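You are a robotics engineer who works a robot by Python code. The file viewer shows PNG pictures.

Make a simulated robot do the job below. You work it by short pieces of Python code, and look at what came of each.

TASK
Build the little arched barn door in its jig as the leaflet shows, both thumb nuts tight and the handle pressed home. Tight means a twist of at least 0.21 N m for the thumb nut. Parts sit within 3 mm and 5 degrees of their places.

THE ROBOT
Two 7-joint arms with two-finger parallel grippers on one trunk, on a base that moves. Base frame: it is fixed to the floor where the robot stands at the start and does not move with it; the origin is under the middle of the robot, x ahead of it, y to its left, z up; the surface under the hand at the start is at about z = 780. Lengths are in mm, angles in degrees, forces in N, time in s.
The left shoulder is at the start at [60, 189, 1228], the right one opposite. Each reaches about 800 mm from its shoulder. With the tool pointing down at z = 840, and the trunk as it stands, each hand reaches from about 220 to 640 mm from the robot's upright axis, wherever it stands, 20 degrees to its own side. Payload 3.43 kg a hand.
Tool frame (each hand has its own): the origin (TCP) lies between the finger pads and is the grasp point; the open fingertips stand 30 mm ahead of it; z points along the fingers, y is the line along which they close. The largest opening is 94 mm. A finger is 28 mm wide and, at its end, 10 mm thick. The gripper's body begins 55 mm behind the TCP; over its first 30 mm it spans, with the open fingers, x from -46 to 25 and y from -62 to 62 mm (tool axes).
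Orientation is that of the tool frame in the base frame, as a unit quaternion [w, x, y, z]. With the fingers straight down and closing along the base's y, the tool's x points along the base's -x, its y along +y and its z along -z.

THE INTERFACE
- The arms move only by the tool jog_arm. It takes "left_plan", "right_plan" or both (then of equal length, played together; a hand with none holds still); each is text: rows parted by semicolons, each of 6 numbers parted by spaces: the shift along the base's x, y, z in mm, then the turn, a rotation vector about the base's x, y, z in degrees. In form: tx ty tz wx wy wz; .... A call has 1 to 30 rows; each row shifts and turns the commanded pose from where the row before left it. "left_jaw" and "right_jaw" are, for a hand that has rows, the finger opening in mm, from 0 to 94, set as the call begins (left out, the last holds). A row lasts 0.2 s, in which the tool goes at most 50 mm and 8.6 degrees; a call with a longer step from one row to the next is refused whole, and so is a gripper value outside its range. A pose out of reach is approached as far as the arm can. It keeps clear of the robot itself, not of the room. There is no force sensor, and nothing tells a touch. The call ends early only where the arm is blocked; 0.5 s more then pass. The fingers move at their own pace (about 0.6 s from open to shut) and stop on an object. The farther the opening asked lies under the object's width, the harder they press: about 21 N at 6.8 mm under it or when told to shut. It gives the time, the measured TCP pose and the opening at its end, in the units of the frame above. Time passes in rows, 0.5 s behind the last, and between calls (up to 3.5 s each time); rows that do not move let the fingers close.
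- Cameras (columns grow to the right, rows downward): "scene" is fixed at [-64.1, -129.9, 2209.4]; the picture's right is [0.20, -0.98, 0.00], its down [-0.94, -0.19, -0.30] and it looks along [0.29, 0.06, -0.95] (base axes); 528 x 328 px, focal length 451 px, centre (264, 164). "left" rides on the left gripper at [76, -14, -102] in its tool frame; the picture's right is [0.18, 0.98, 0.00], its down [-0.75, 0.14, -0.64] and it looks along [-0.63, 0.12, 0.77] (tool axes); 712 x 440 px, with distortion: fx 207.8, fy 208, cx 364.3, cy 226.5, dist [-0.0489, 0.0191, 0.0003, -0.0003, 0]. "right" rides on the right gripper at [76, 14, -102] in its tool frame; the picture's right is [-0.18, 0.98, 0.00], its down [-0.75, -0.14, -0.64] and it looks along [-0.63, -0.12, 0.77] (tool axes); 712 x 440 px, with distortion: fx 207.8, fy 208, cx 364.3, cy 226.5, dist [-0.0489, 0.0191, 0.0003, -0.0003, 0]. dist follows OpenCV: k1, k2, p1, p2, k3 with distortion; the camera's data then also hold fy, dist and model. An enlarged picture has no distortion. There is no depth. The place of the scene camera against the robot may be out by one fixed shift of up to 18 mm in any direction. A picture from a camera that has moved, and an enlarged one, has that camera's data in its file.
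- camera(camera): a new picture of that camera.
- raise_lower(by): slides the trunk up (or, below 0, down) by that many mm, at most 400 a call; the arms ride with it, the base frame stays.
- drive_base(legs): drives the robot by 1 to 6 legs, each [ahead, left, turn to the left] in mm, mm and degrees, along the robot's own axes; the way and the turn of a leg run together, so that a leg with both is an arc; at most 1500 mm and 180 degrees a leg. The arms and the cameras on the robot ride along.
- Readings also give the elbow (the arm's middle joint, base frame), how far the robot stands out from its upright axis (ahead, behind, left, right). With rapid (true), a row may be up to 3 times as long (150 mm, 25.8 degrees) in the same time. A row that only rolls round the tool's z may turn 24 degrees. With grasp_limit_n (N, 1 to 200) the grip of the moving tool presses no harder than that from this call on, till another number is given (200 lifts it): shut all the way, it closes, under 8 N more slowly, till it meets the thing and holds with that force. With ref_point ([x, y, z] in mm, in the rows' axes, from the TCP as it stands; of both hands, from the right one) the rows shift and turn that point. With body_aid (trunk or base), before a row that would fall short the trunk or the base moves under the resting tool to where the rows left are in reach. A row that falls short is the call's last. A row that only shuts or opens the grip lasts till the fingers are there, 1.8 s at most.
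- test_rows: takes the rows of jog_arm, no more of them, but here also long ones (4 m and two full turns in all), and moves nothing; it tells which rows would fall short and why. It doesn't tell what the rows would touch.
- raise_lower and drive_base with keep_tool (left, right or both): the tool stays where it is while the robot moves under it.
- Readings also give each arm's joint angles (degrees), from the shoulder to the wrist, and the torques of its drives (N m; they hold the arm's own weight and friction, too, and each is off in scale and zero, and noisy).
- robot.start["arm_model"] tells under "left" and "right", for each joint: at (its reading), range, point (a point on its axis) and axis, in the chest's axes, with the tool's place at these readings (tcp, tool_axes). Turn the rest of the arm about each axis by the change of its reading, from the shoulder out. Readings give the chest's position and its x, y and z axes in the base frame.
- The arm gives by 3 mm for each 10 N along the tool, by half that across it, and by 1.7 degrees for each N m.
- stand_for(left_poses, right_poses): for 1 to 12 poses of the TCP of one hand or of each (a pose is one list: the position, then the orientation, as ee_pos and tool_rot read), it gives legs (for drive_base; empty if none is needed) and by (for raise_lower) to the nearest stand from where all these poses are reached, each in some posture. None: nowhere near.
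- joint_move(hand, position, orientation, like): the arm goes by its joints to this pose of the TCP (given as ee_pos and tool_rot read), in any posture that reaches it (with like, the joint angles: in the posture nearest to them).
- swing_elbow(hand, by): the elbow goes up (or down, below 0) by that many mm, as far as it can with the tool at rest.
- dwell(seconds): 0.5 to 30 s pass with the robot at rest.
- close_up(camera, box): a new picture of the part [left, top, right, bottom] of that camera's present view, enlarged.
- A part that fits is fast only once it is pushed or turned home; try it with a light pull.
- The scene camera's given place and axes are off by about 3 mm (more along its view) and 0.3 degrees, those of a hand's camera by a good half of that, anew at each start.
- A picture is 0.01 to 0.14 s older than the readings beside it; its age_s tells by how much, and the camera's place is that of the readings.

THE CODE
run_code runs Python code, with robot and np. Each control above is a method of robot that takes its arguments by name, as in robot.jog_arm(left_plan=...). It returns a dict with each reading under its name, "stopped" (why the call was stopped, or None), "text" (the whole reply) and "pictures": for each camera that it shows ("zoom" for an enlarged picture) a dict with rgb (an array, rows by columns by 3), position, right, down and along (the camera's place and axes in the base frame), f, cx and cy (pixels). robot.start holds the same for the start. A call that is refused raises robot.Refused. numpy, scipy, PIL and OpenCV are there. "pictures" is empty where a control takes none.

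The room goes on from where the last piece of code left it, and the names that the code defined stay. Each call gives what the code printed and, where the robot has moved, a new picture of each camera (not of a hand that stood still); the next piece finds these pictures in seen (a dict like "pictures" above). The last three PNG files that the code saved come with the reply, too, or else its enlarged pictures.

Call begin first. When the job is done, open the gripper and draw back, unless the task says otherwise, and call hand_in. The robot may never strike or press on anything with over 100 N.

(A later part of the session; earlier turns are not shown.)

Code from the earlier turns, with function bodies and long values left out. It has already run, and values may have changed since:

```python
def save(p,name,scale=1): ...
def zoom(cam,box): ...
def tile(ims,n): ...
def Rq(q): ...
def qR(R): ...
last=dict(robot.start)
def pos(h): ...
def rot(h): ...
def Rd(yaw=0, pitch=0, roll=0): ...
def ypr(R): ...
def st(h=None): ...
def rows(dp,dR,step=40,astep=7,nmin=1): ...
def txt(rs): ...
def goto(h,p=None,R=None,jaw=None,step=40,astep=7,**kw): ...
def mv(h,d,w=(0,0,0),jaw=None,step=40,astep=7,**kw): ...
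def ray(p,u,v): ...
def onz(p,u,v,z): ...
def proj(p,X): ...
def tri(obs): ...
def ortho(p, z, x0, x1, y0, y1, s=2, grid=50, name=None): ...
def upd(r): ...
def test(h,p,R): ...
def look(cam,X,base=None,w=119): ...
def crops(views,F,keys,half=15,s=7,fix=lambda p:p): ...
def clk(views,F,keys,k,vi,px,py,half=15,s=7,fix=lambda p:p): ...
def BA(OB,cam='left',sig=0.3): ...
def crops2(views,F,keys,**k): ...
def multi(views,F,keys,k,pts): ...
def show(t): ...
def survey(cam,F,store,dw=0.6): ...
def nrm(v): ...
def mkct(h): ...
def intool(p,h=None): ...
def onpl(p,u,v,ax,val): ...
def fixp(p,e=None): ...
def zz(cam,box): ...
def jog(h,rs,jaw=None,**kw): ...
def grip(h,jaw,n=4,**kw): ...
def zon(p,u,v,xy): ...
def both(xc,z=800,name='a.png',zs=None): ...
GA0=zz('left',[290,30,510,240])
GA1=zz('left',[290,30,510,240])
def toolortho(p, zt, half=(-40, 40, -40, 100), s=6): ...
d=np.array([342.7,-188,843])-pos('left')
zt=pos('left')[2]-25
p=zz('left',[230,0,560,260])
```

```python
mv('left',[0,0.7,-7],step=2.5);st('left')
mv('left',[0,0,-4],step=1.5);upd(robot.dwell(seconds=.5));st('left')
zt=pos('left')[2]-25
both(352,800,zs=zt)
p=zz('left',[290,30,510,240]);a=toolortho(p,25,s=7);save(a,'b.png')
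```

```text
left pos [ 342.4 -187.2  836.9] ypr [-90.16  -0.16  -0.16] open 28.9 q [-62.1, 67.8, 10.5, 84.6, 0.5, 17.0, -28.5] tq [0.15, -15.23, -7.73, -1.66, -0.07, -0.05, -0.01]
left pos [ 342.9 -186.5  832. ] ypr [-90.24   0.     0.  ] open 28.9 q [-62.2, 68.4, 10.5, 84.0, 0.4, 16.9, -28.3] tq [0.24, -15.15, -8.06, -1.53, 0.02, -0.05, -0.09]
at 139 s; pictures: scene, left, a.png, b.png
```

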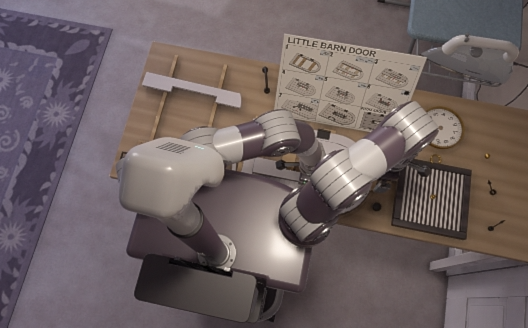

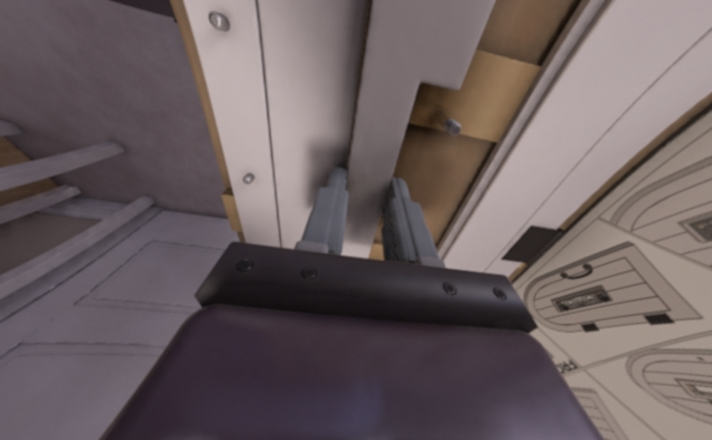

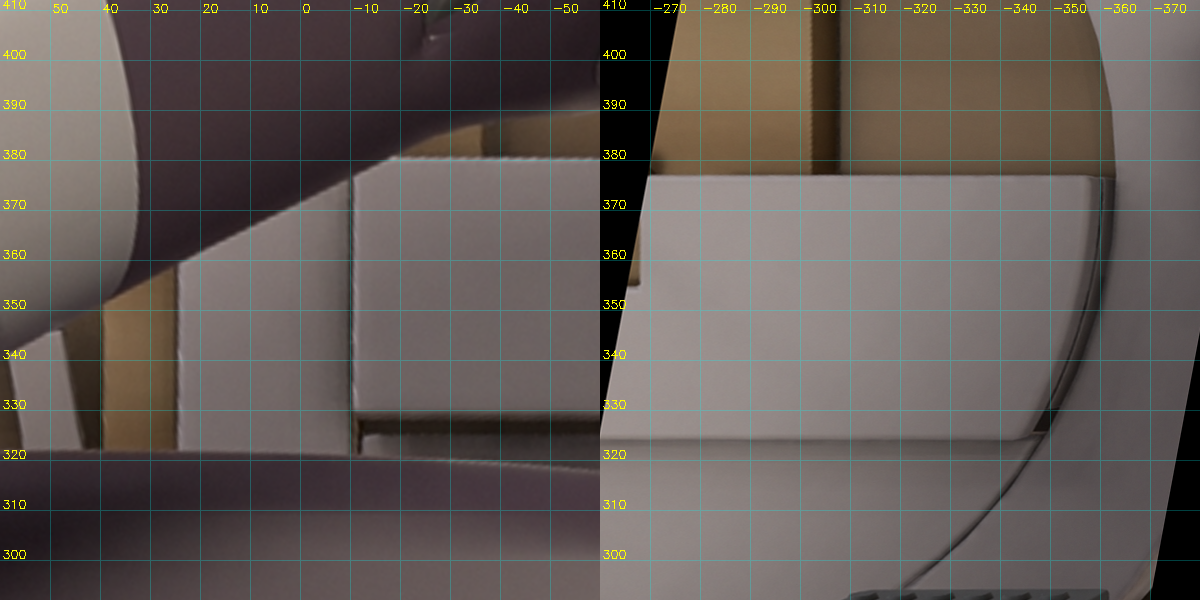

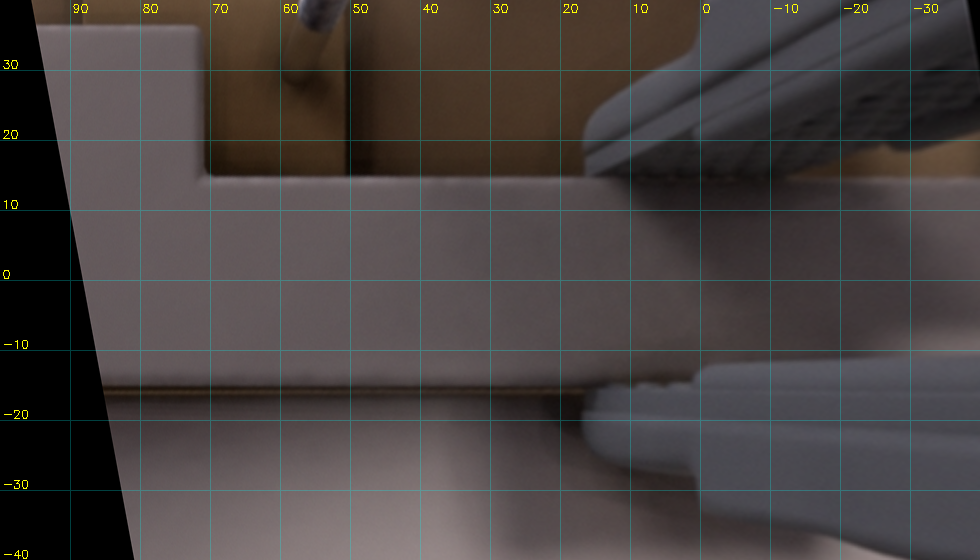

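```python
mv('left',[0,0,-1.7],step=1);st('left')
grip('left',38,n=4);st('left')
mv('left',[0,0,30],step=8);upd(robot.dwell(seconds=.5));st('left')
both(352,800)
p=zz('left',[230,0,560,260]);ortho(fixp(p),800,300,440,-220,-90,7,10,'b.png');
```

```text
left pos [ 343.2 -186.3  831.2] ypr [-90.24   0.     0.  ] open 28.9 q [-62.2, 68.7, 10.5, 83.7, 0.5, 16.8, -28.4] tq [0.2, -14.99, -7.68, -1.79, -0.01, -0.13, 0.01]
left pos [ 342.7 -186.4  831.3] ypr [-90.16   0.08   0.24] open 38.1 q [-62.5, 68.7, 10.6, 83.8, -1.2, 16.7, -26.6] tq [-0.26, -14.86, -7.39, -1.46, 0.03, -0.07, -0.07]
left pos [ 343.2 -186.7  859.7] ypr [-90.24   0.08   0.24] open 38.1 q [-62.5, 63.8, 10.6, 87.3, -1.1, 18.1, -26.7] tq [0.1, -14.34, -7.84, -1.59, 0.01, -0.05, -0.03]
at 143 s; pictures: scene, left, a.png, b.png
```

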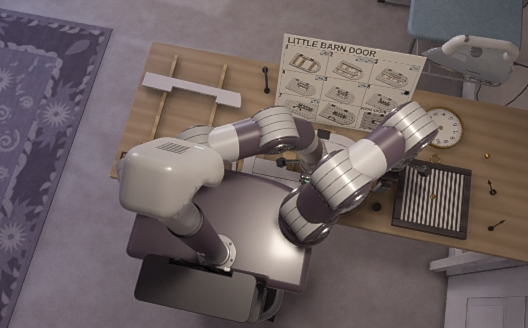

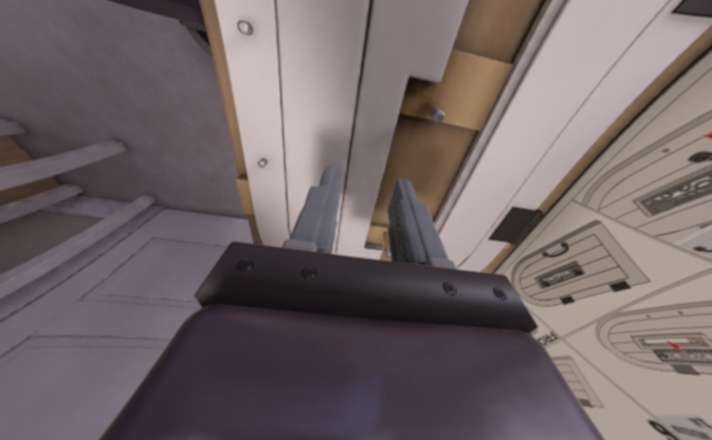

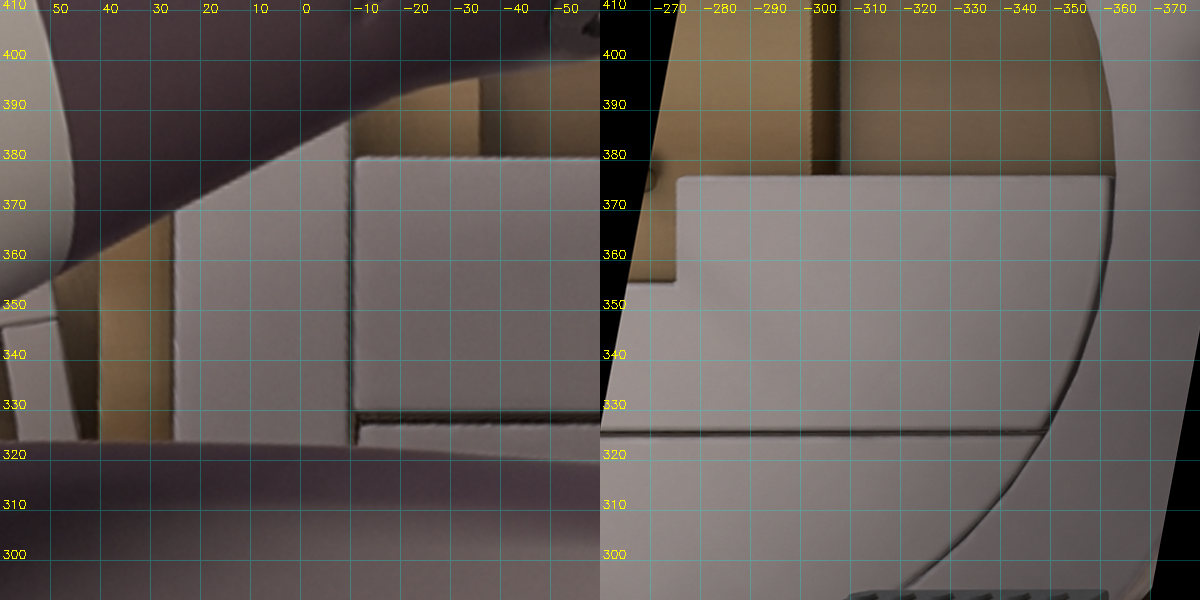

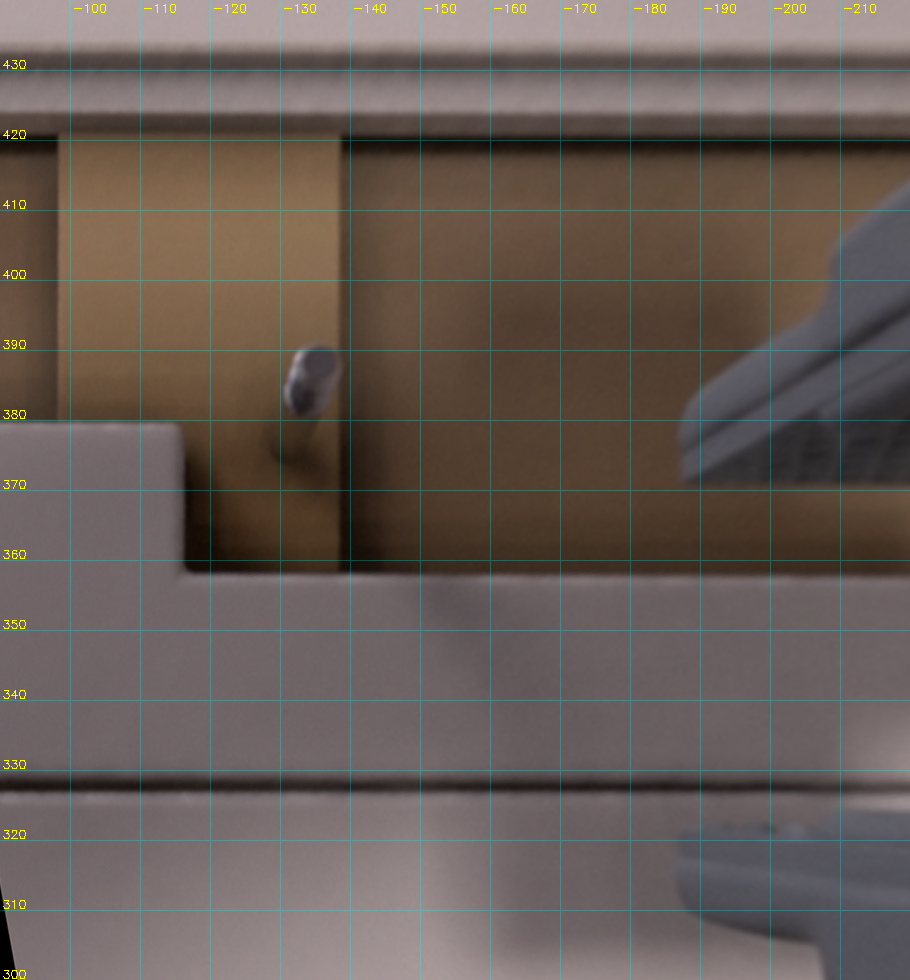

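```python
goto('left',[378,-192,860],Rd(-90.15),jaw=0,step=20)
mv('left',[0,0,-39],step=10);st('left')
d=367.3-pos('left')[0];mv('left',[d,0,0],step=2);upd(robot.dwell(seconds=.5));st('left')
p=zz('left',[230,0,560,260]);ortho(fixp(p),800,300,440,-220,-90,7,10,'b.png');both(352,800)
```

```text
left pos [ 376.9 -192.1  822. ] ypr [-90.16   0.     0.  ] open 0.0 q [-58.5, 72.8, 9.0, 77.1, 0.2, 21.0, -31.9] tq [-0.02, -15.83, -7.74, -1.46, -0.02, -0.13, -0.04]
left pos [ 368.2 -193.3  820.4] ypr [-90.16   0.     0.  ] open 0.0 q [-59.6, 72.2, 9.5, 78.0, 0.2, 20.0, -30.8] tq [0.16, -14.98, -7.9, -1.62, -0.02, -0.06, -0.07]
at 147 s; pictures: scene, left, b.png, a.png
```

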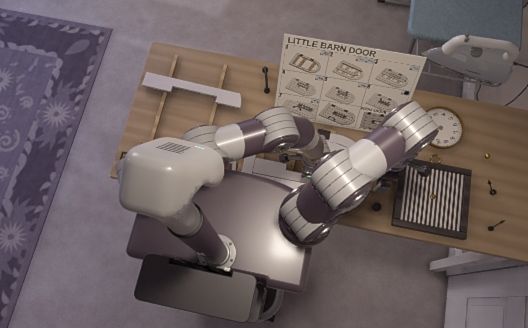

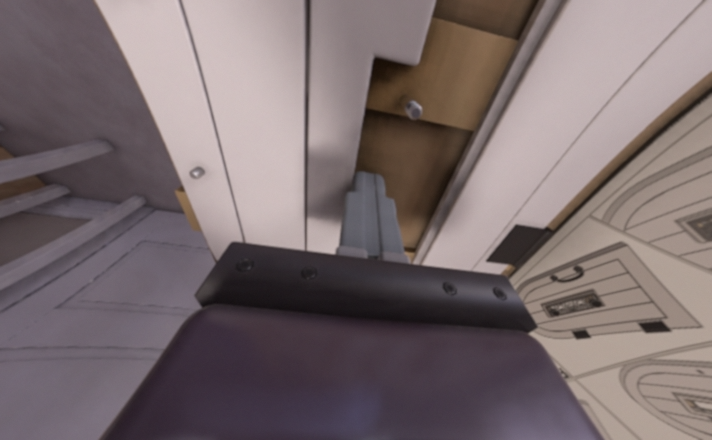

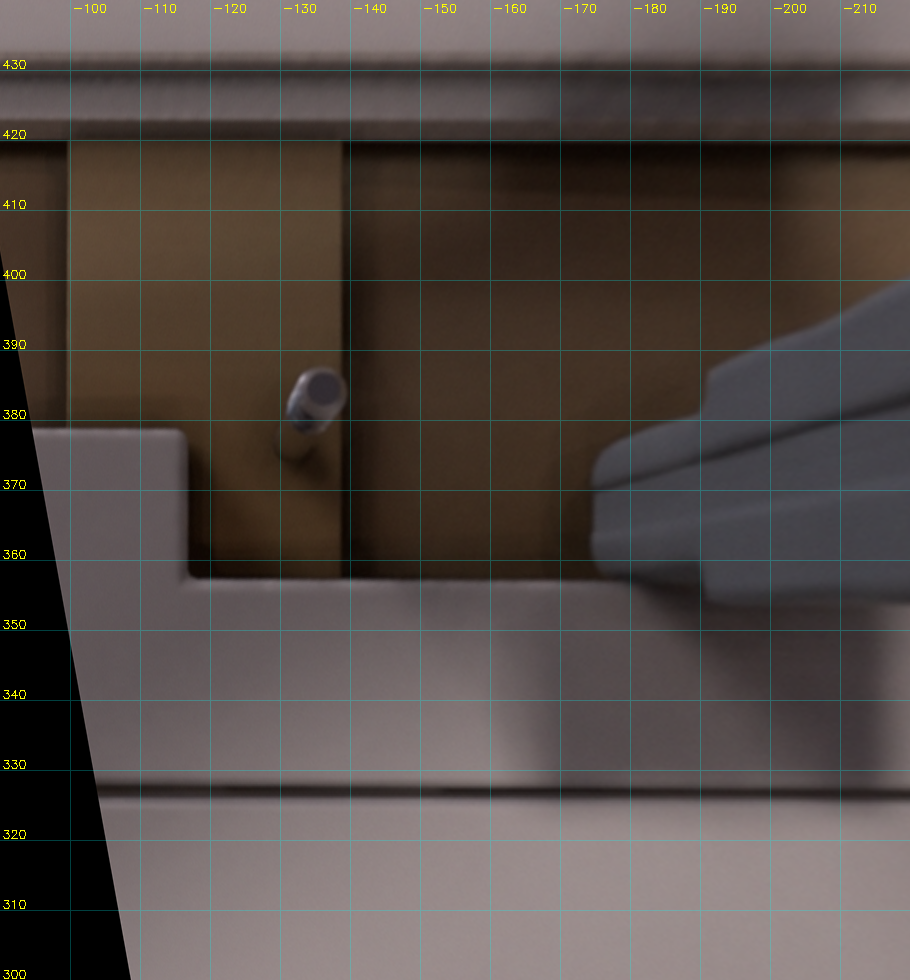

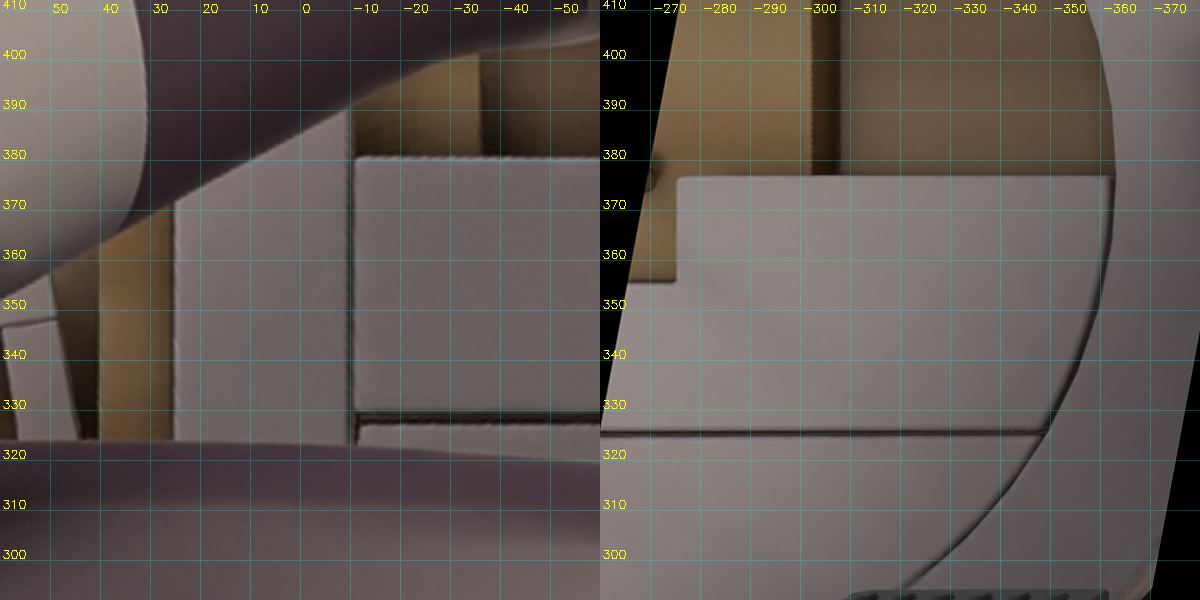

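```python
mv('left',[-2.7,0.5,0],step=1);upd(robot.dwell(seconds=.5));st('left')
p=zz('left',[230,0,560,260]);ortho(fixp(p),800,300,440,-220,-90,7,10,'b.png');both(352,800)
```

```text
left pos [ 366.  -191.8  821. ] ypr [-90.16   0.     0.  ] open 0.0 q [-59.9, 71.9, 9.7, 78.5, 0.0, 19.6, -30.3] tq [-0.44, -14.9, -8.05, -1.7, 0.11, 0.02, -0.06]
at 149 s; pictures: scene, b.png, a.png
```

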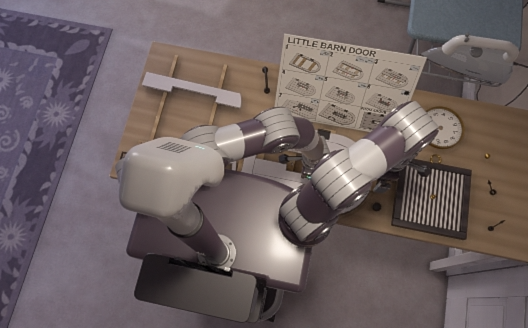

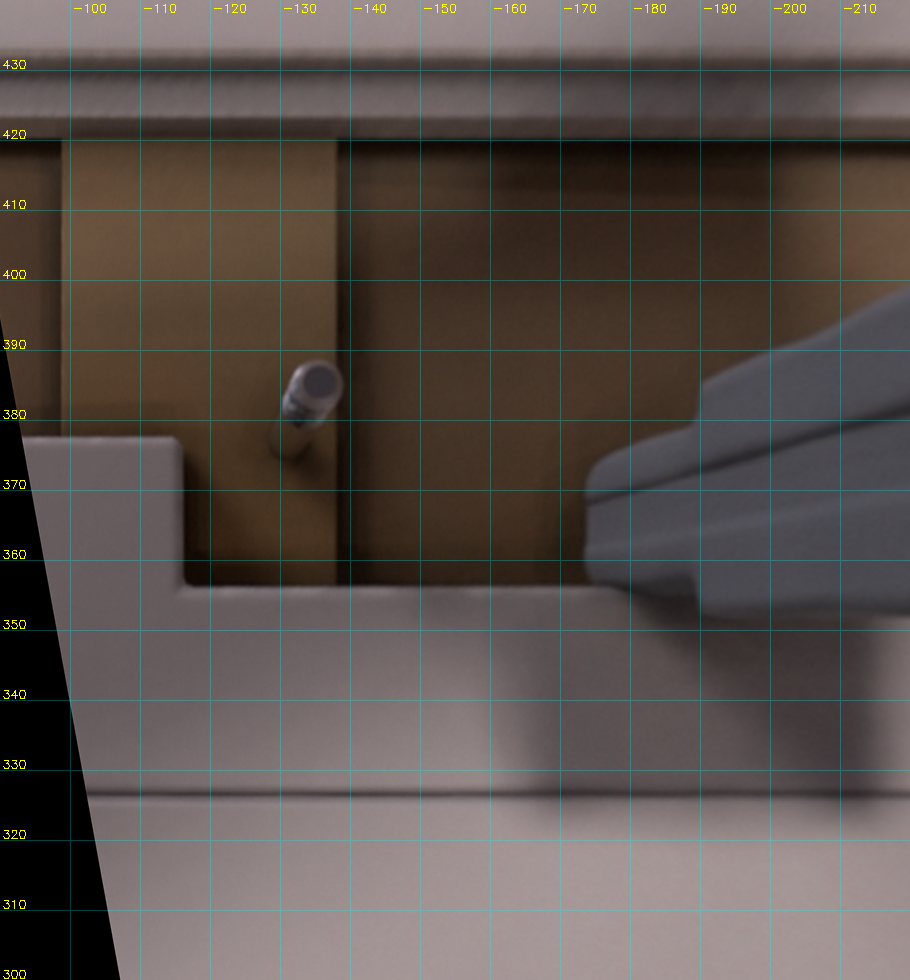

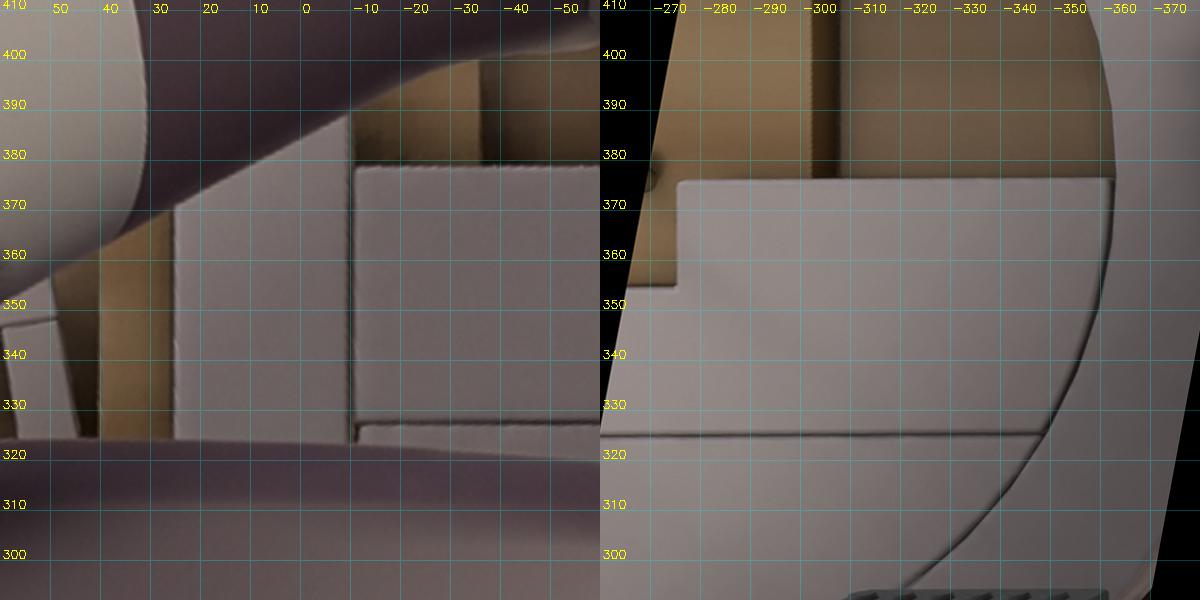

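```python
mv('left',[6,0,0],step=3);mv('left',[0,0,70],step=20)
goto('left',[430,100,900],Rd(-91),jaw=48)
goto('left',[586.5,251,870],Rd(-92.3))
mv('left',[0,0,-30],step=8);st('left')
d=np.array([586.5,251,828])-pos('left');mv('left',d,step=3);upd(robot.dwell(seconds=.5));st('left')
p=zz('left',[240,0,520,240]);save(toolortho(p,25,(-50,40,-40,100),s=7),'a.png')
```

```text
left pos [586.7 249.  840.3] ypr [-92.27  -0.16   0.  ] open 48.5 q [7.8, 65.4, 14.5, 77.1, 0.7, 22.9, -100.7] tq [-0.18, -15.14, -8.1, -1.92, -0.01, -0.08, -0.01]
left pos [586.4 251.9 828.8] ypr [-92.27  -0.16   0.  ] open 48.5 q [8.3, 67.5, 14.5, 75.3, 0.7, 22.6, -101.2] tq [-0.08, -14.93, -8.08, -2.05, 0.01, -0.04, -0.1]
at 159 s; pictures: scene, left, a.png
```

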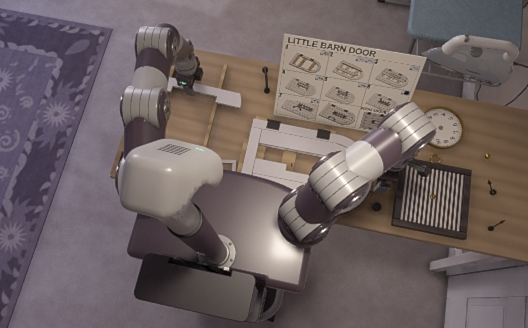

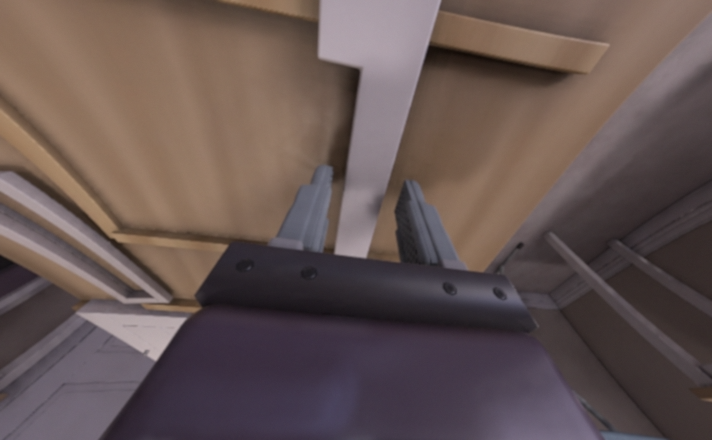

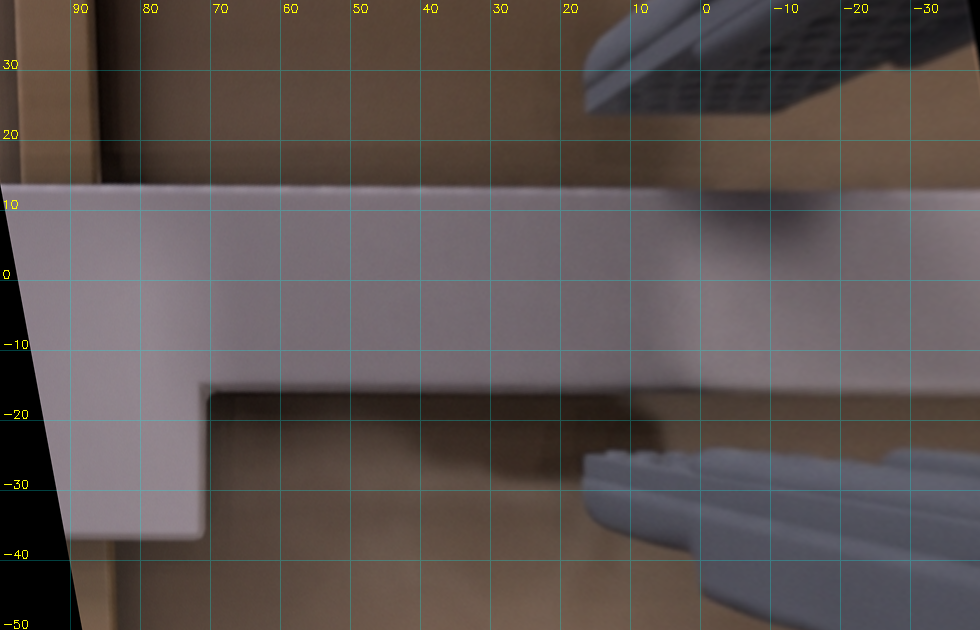

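```python
mv('left',[-1.5,0,-1.7],w=(0,0,-.3));grip('left',0);st('left')
GC0=zz('left',[270,20,500,240])
mv('left',[0,0,12],step=4);upd(robot.dwell(seconds=.5));st('left')
GC1=zz('left',[270,20,500,240])
save(np.vstack([toolortho(GC0,25,(-45,30,-40,100),s=7),toolortho(GC1,25,(-45,30,-40,100),s=7)]),'a.png')
```

```text
left pos [583.9 251.8 826.6] ypr [-92.84  -0.17  -0.16] open 28.9 q [8.4, 67.4, 14.8, 75.7, 0.5, 22.2, -101.6] tq [-0.14, -15.5, -8.05, -1.84, 0.09, -0.05, -0.14]
left pos [584.1 251.4 837.8] ypr [-92.84  -0.17  -0.16] open 28.9 q [8.3, 65.4, 14.8, 77.0, 0.5, 22.8, -101.5] tq [-0.1, -15.28, -8.37, -1.84, -0.01, -0.01, -0.07]
at 162 s; pictures: scene, left, a.png
```

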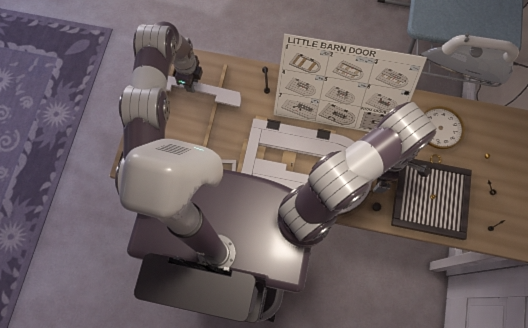

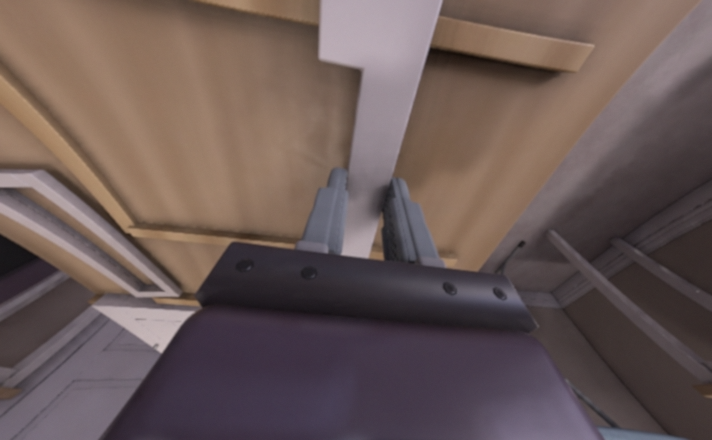

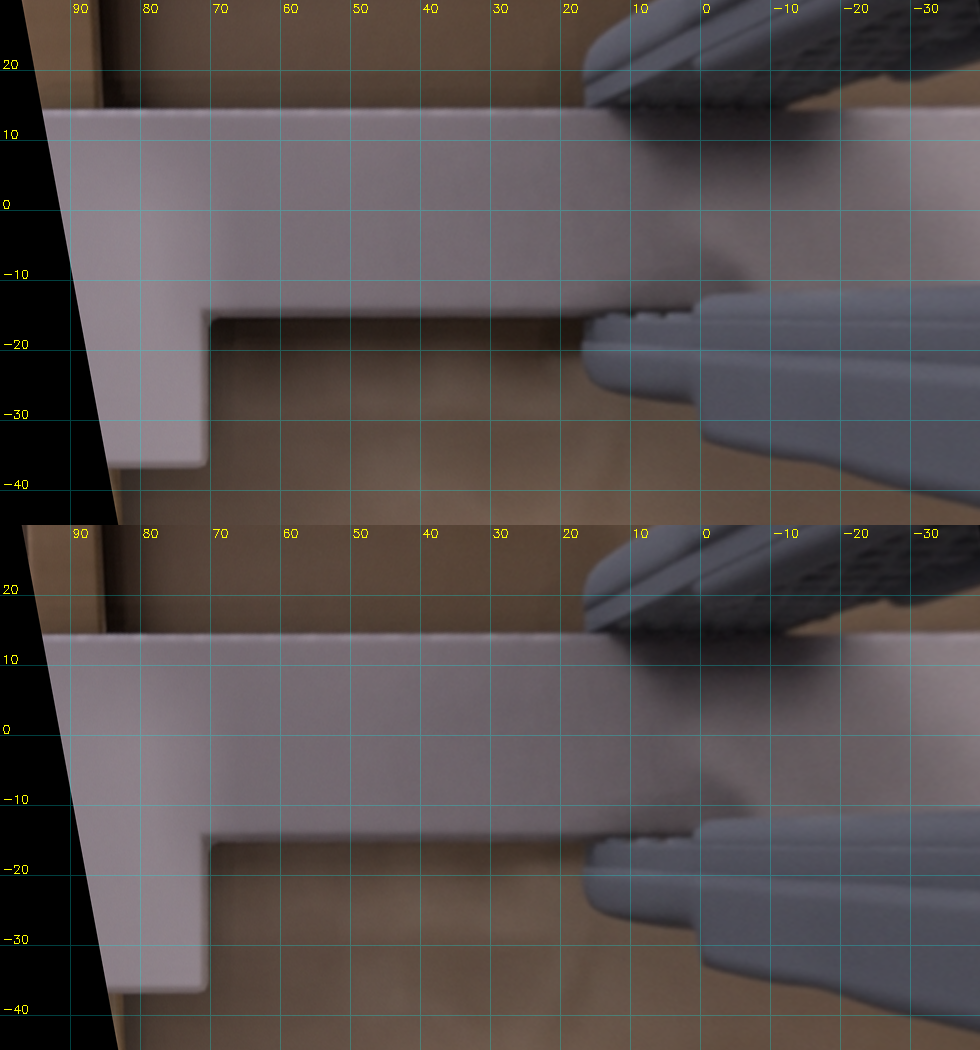

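```python
mv('left',[0,0,50],step=12)
goto('left',[430,150,888],Rd(-90.15),step=25)
goto('left',[416,-187,880],Rd(-90.15),step=25)
mv('left',[0,0,-20],step=8);st('left')
d=np.array([415.7,-187,841])-pos('left');mv('left',d,step=5);upd(robot.dwell(seconds=.5));st('left')
zt=pos('left')[2]-25
both(400,zt-12,zs=zt)
p=zz('left',[230,0,560,260]);save(np.vstack([ortho(fixp(p),zt,365,445,-220,-90,7,10),ortho(fixp(p),800,365,445,-220,-90,7,10)]),'b.png');
```

```text
left pos [ 415.1 -189.4  857.7] ypr [-90.     0.24  -0.08] open 28.9 q [-54.5, 61.6, 21.6, 67.7, -0.1, 29.2, -35.4] tq [-0.24, -15.97, -8.85, -2.08, -0.05, -0.14, -0.01]
left pos [ 415.2 -188.   842.5] ypr [-90.     0.16   0.  ] open 28.9 q [-54.3, 64.1, 21.7, 66.0, -0.1, 28.3, -35.6] tq [0.1, -15.11, -8.87, -2.47, 0.04, -0.04, -0.03]
at 173 s; pictures: scene, left, a.png, b.png
```

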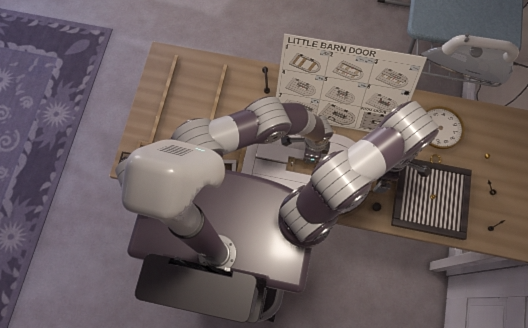

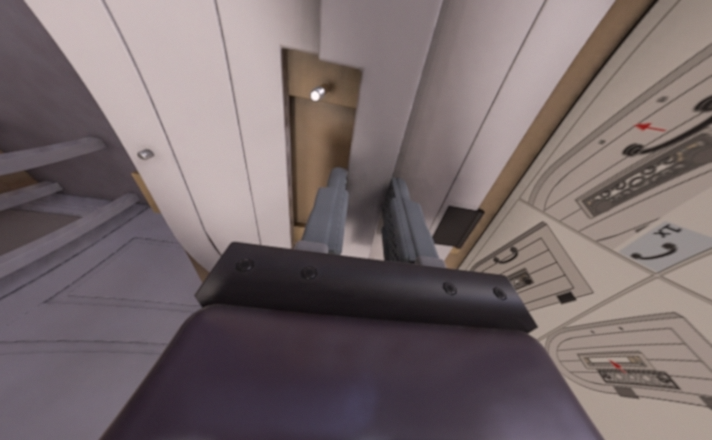

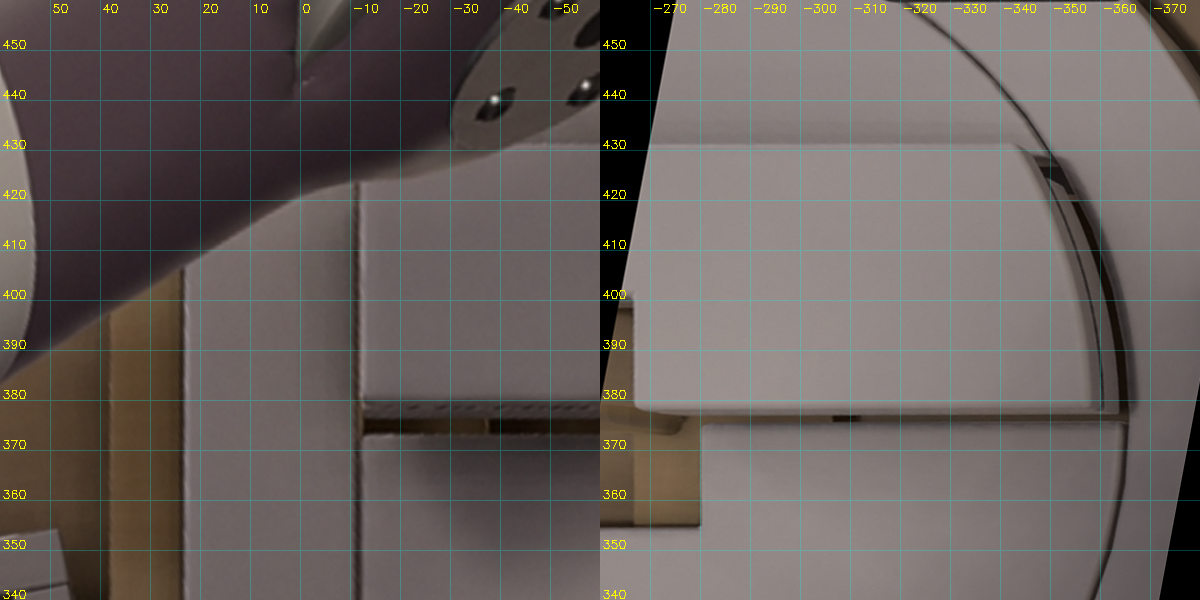

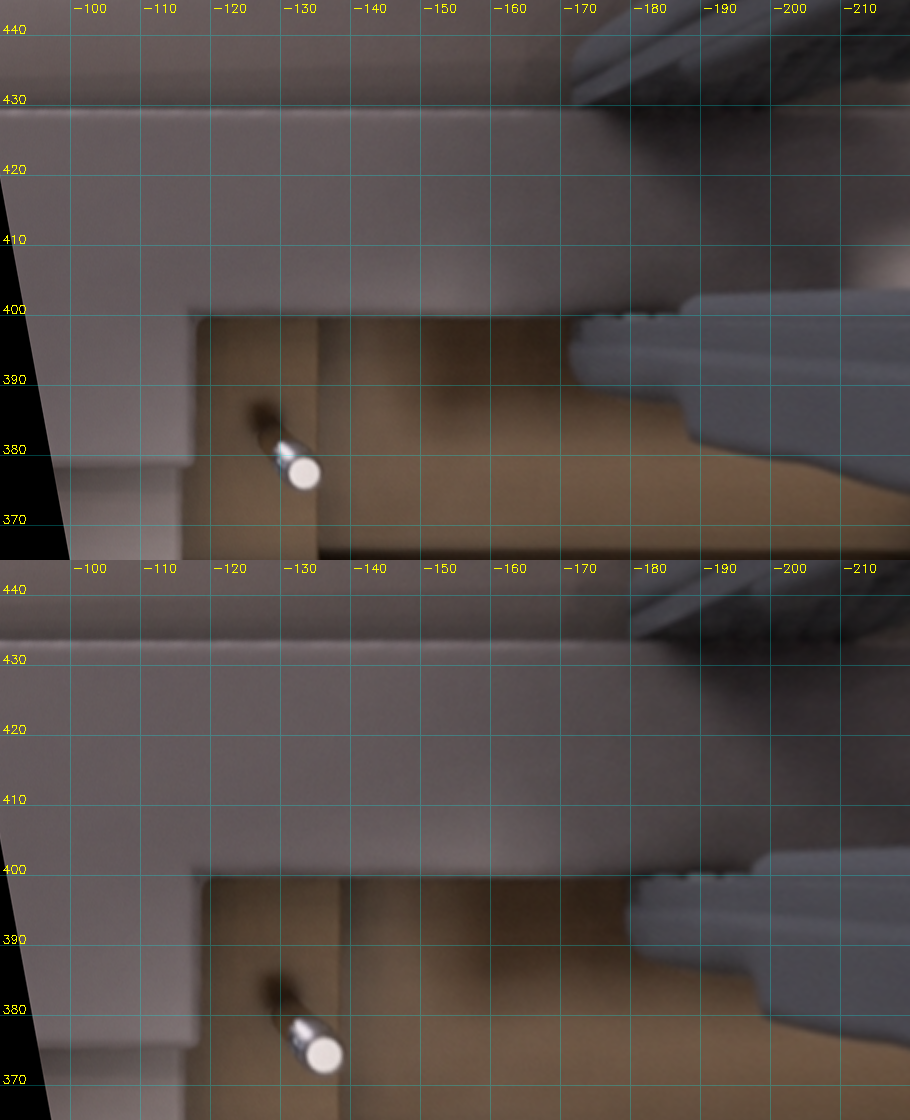

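```python
mv('left',[0,0.8,-6],step=2.5);st('left')
mv('left',[0,0,-4],step=1.5);upd(robot.dwell(seconds=.5));st('left')
zt=pos('left')[2]-25
both(400,800,zs=zt)
p=zz('left',[270,20,500,240]);save(toolortho(p,25,(-45,30,-40,100),s=7),'b.png')
```

```text
left pos [ 415.6 -187.4  835.7] ypr [-90.     0.16   0.  ] open 28.9 q [-54.2, 64.9, 21.9, 65.6, -0.1, 27.6, -35.6] tq [0.55, -15.53, -7.39, -1.48, 0.04, 0.09, -0.06]
left pos [ 415.5 -185.3  831. ] ypr [-89.84   0.16   0.  ] open 28.9 q [-54.2, 65.4, 21.8, 65.2, -0.2, 27.6, -35.5] tq [1.04, -14.35, -7.08, -1.38, -0.2, 0.41, -0.1]
at 175 s; pictures: scene, left, a.png, b.png
```

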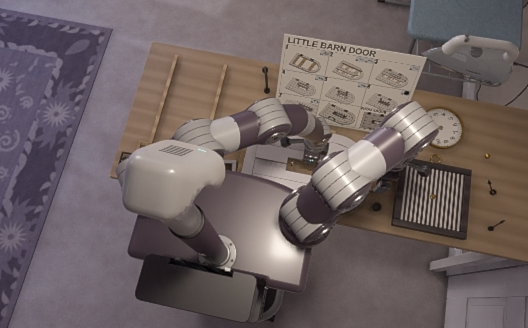

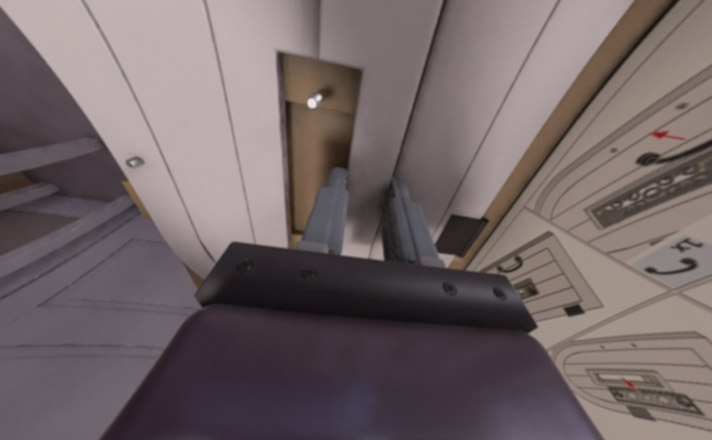

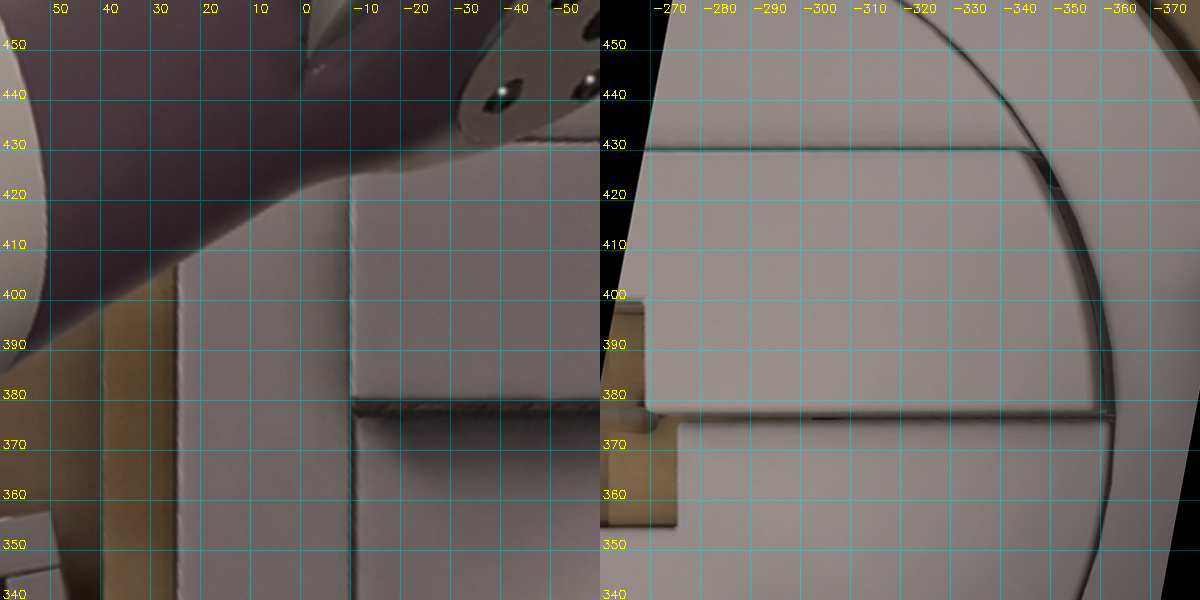

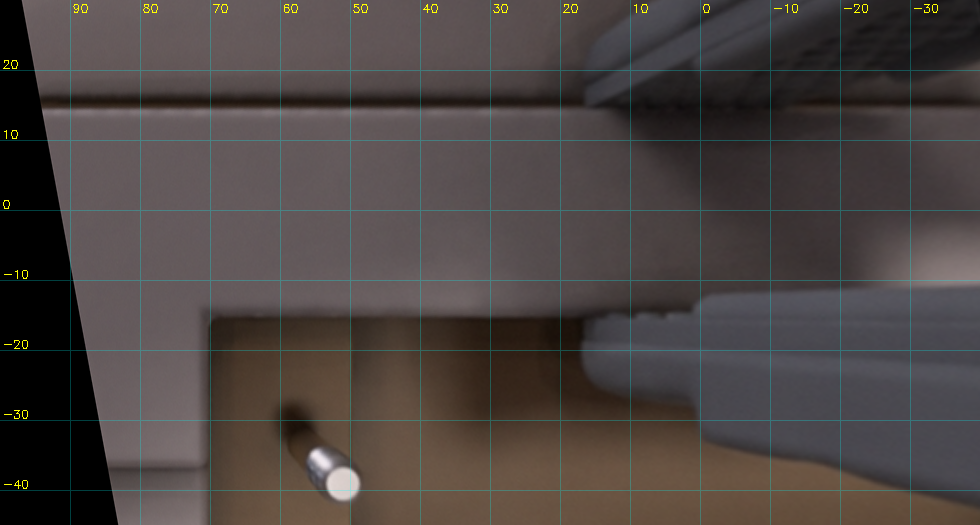

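```python
mv('left',[0,-1.6,0.5],step=.6);upd(robot.dwell(seconds=.5));st('left')
zt=pos('left')[2]-25
both(400,800,zs=zt)
p=zz('left',[270,20,500,240]);save(toolortho(p,25,(-45,30,-40,100),s=7),'b.png')
```

```text
left pos [ 414.9 -188.2  833.3] ypr [-90.     0.16   0.  ] open 28.9 q [-54.3, 65.7, 21.7, 64.9, -0.1, 27.7, -35.5] tq [-0.28, -15.5, -8.44, -2.52, 0.01, -0.03, -0.06]
at 176 s; pictures: scene, a.png, b.png
```

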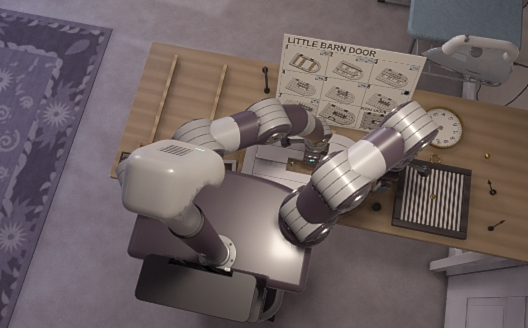

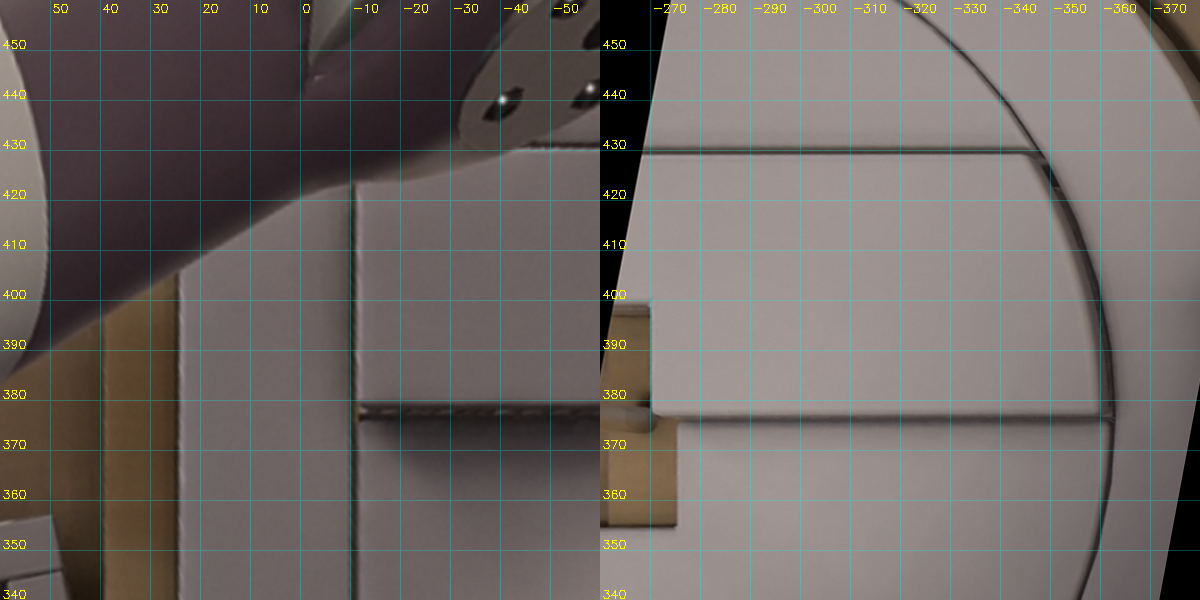

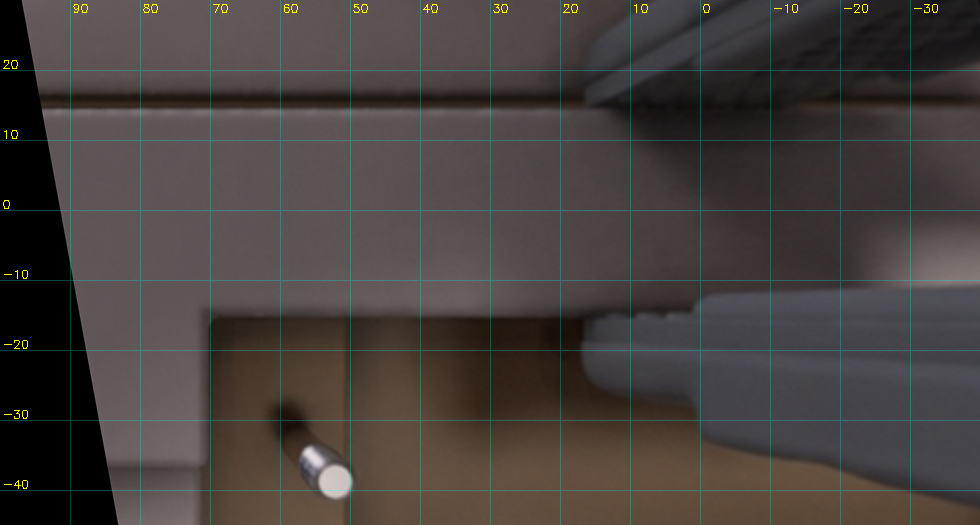

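```python
mv('left',[0.5,0,-1.8],step=.7);st('left')
if abs(last['left_joint torques'][5])<.3:
    grip('left',38,n=4);st('left')
    mv('left',[0,0,35],step=8);upd(robot.dwell(seconds=.5));st('left')
both(400,800)
p=zz('left',[200,0,560,260]);ortho(fixp(p),800,300,440,-220,-90,7,10,'b.png');
```

```text
left pos [ 416.1 -186.8  830.9] ypr [-90.     0.08  -0.08] open 28.9 q [-54.2, 66.0, 21.6, 64.6, -0.1, 27.8, -35.7] tq [0.19, -15.88, -8.86, -2.65, 0.05, -0.08, -0.07]
left pos [ 416.2 -187.1  831.2] ypr [-90.     0.32   0.49] open 38.0 q [-54.4, 65.9, 21.7, 64.7, -1.1, 27.6, -34.6] tq [0.02, -15.22, -8.2, -2.33, 0.01, -0.03, -0.04]
left pos [ 416.2 -188.8  865. ] ypr [-90.     0.32   0.49] open 38.0 q [-54.5, 60.0, 22.0, 68.7, -1.0, 29.2, -34.6] tq [0.16, -15.18, -8.58, -2.55, 0.05, -0.01, -0.08]
at 180 s; pictures: scene, left, a.png, b.png
```

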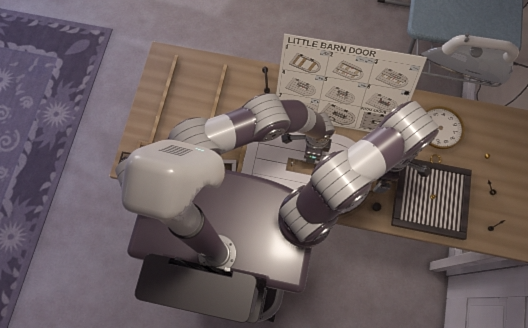

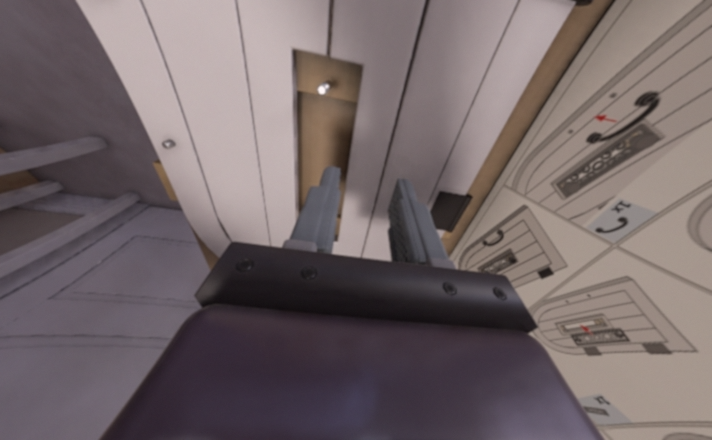

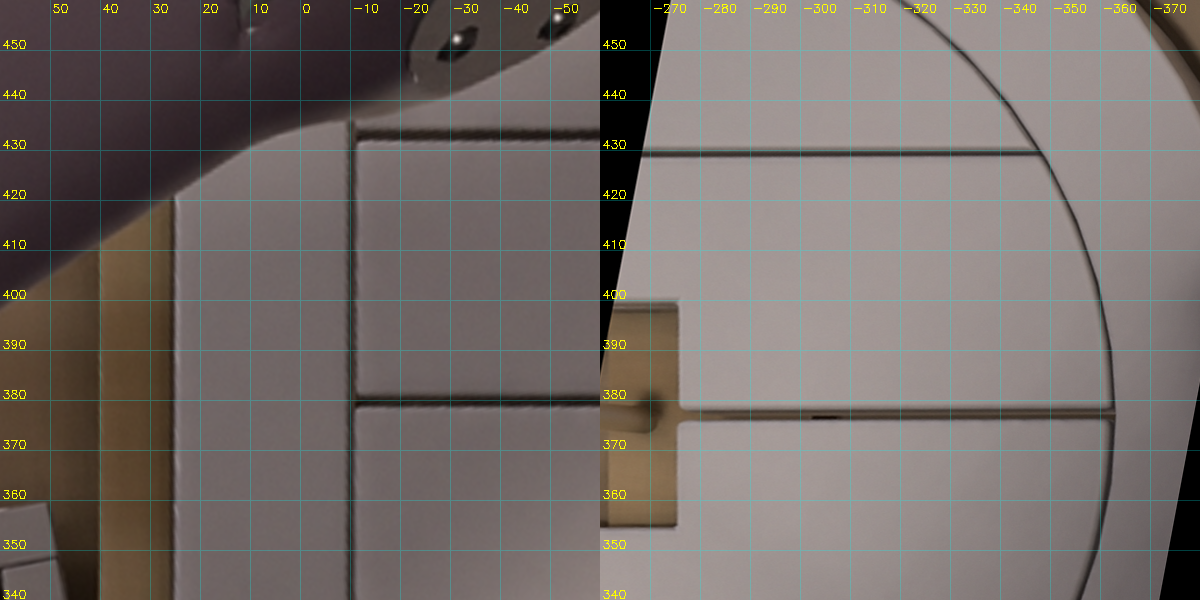

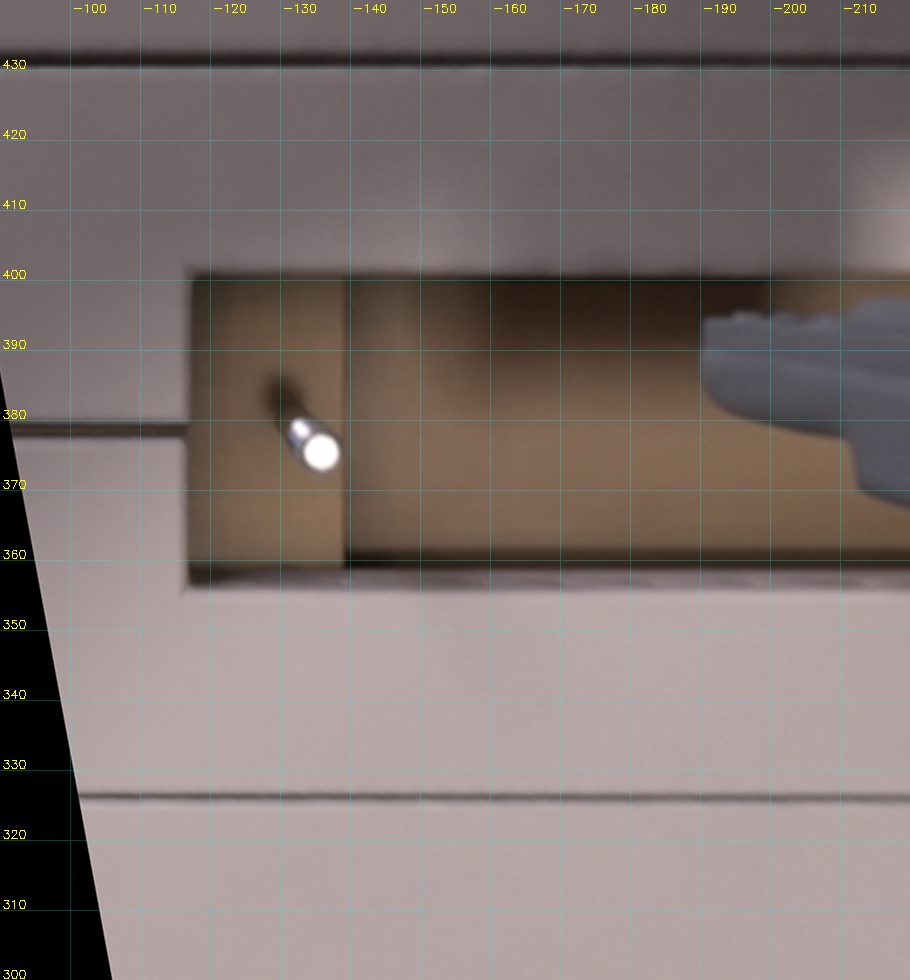

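```python
mv('left',[0,0,50],jaw=94)
goto('left',[400,100,920],Rd(-90))
print(test('left',[310,130,815],Rd(-80)))
print(test('left',[287,343,820],Rd(-90)))
print(test('left',[330,130,900],Rd(-90)))
st('left')
```

```text
every row is in reach
every row is in reach
every row is in reach
left pos [404.  102.8 918.8] ypr [-90.     0.24  -0.24] open 93.8 q [-18.6, 26.5, 41.1, 111.0, -2.8, 1.6, -68.6] tq [0.13, -9.39, -6.15, -0.37, -0.02, 0.01, -0.07]
at 184 s; pictures: scene, left
```

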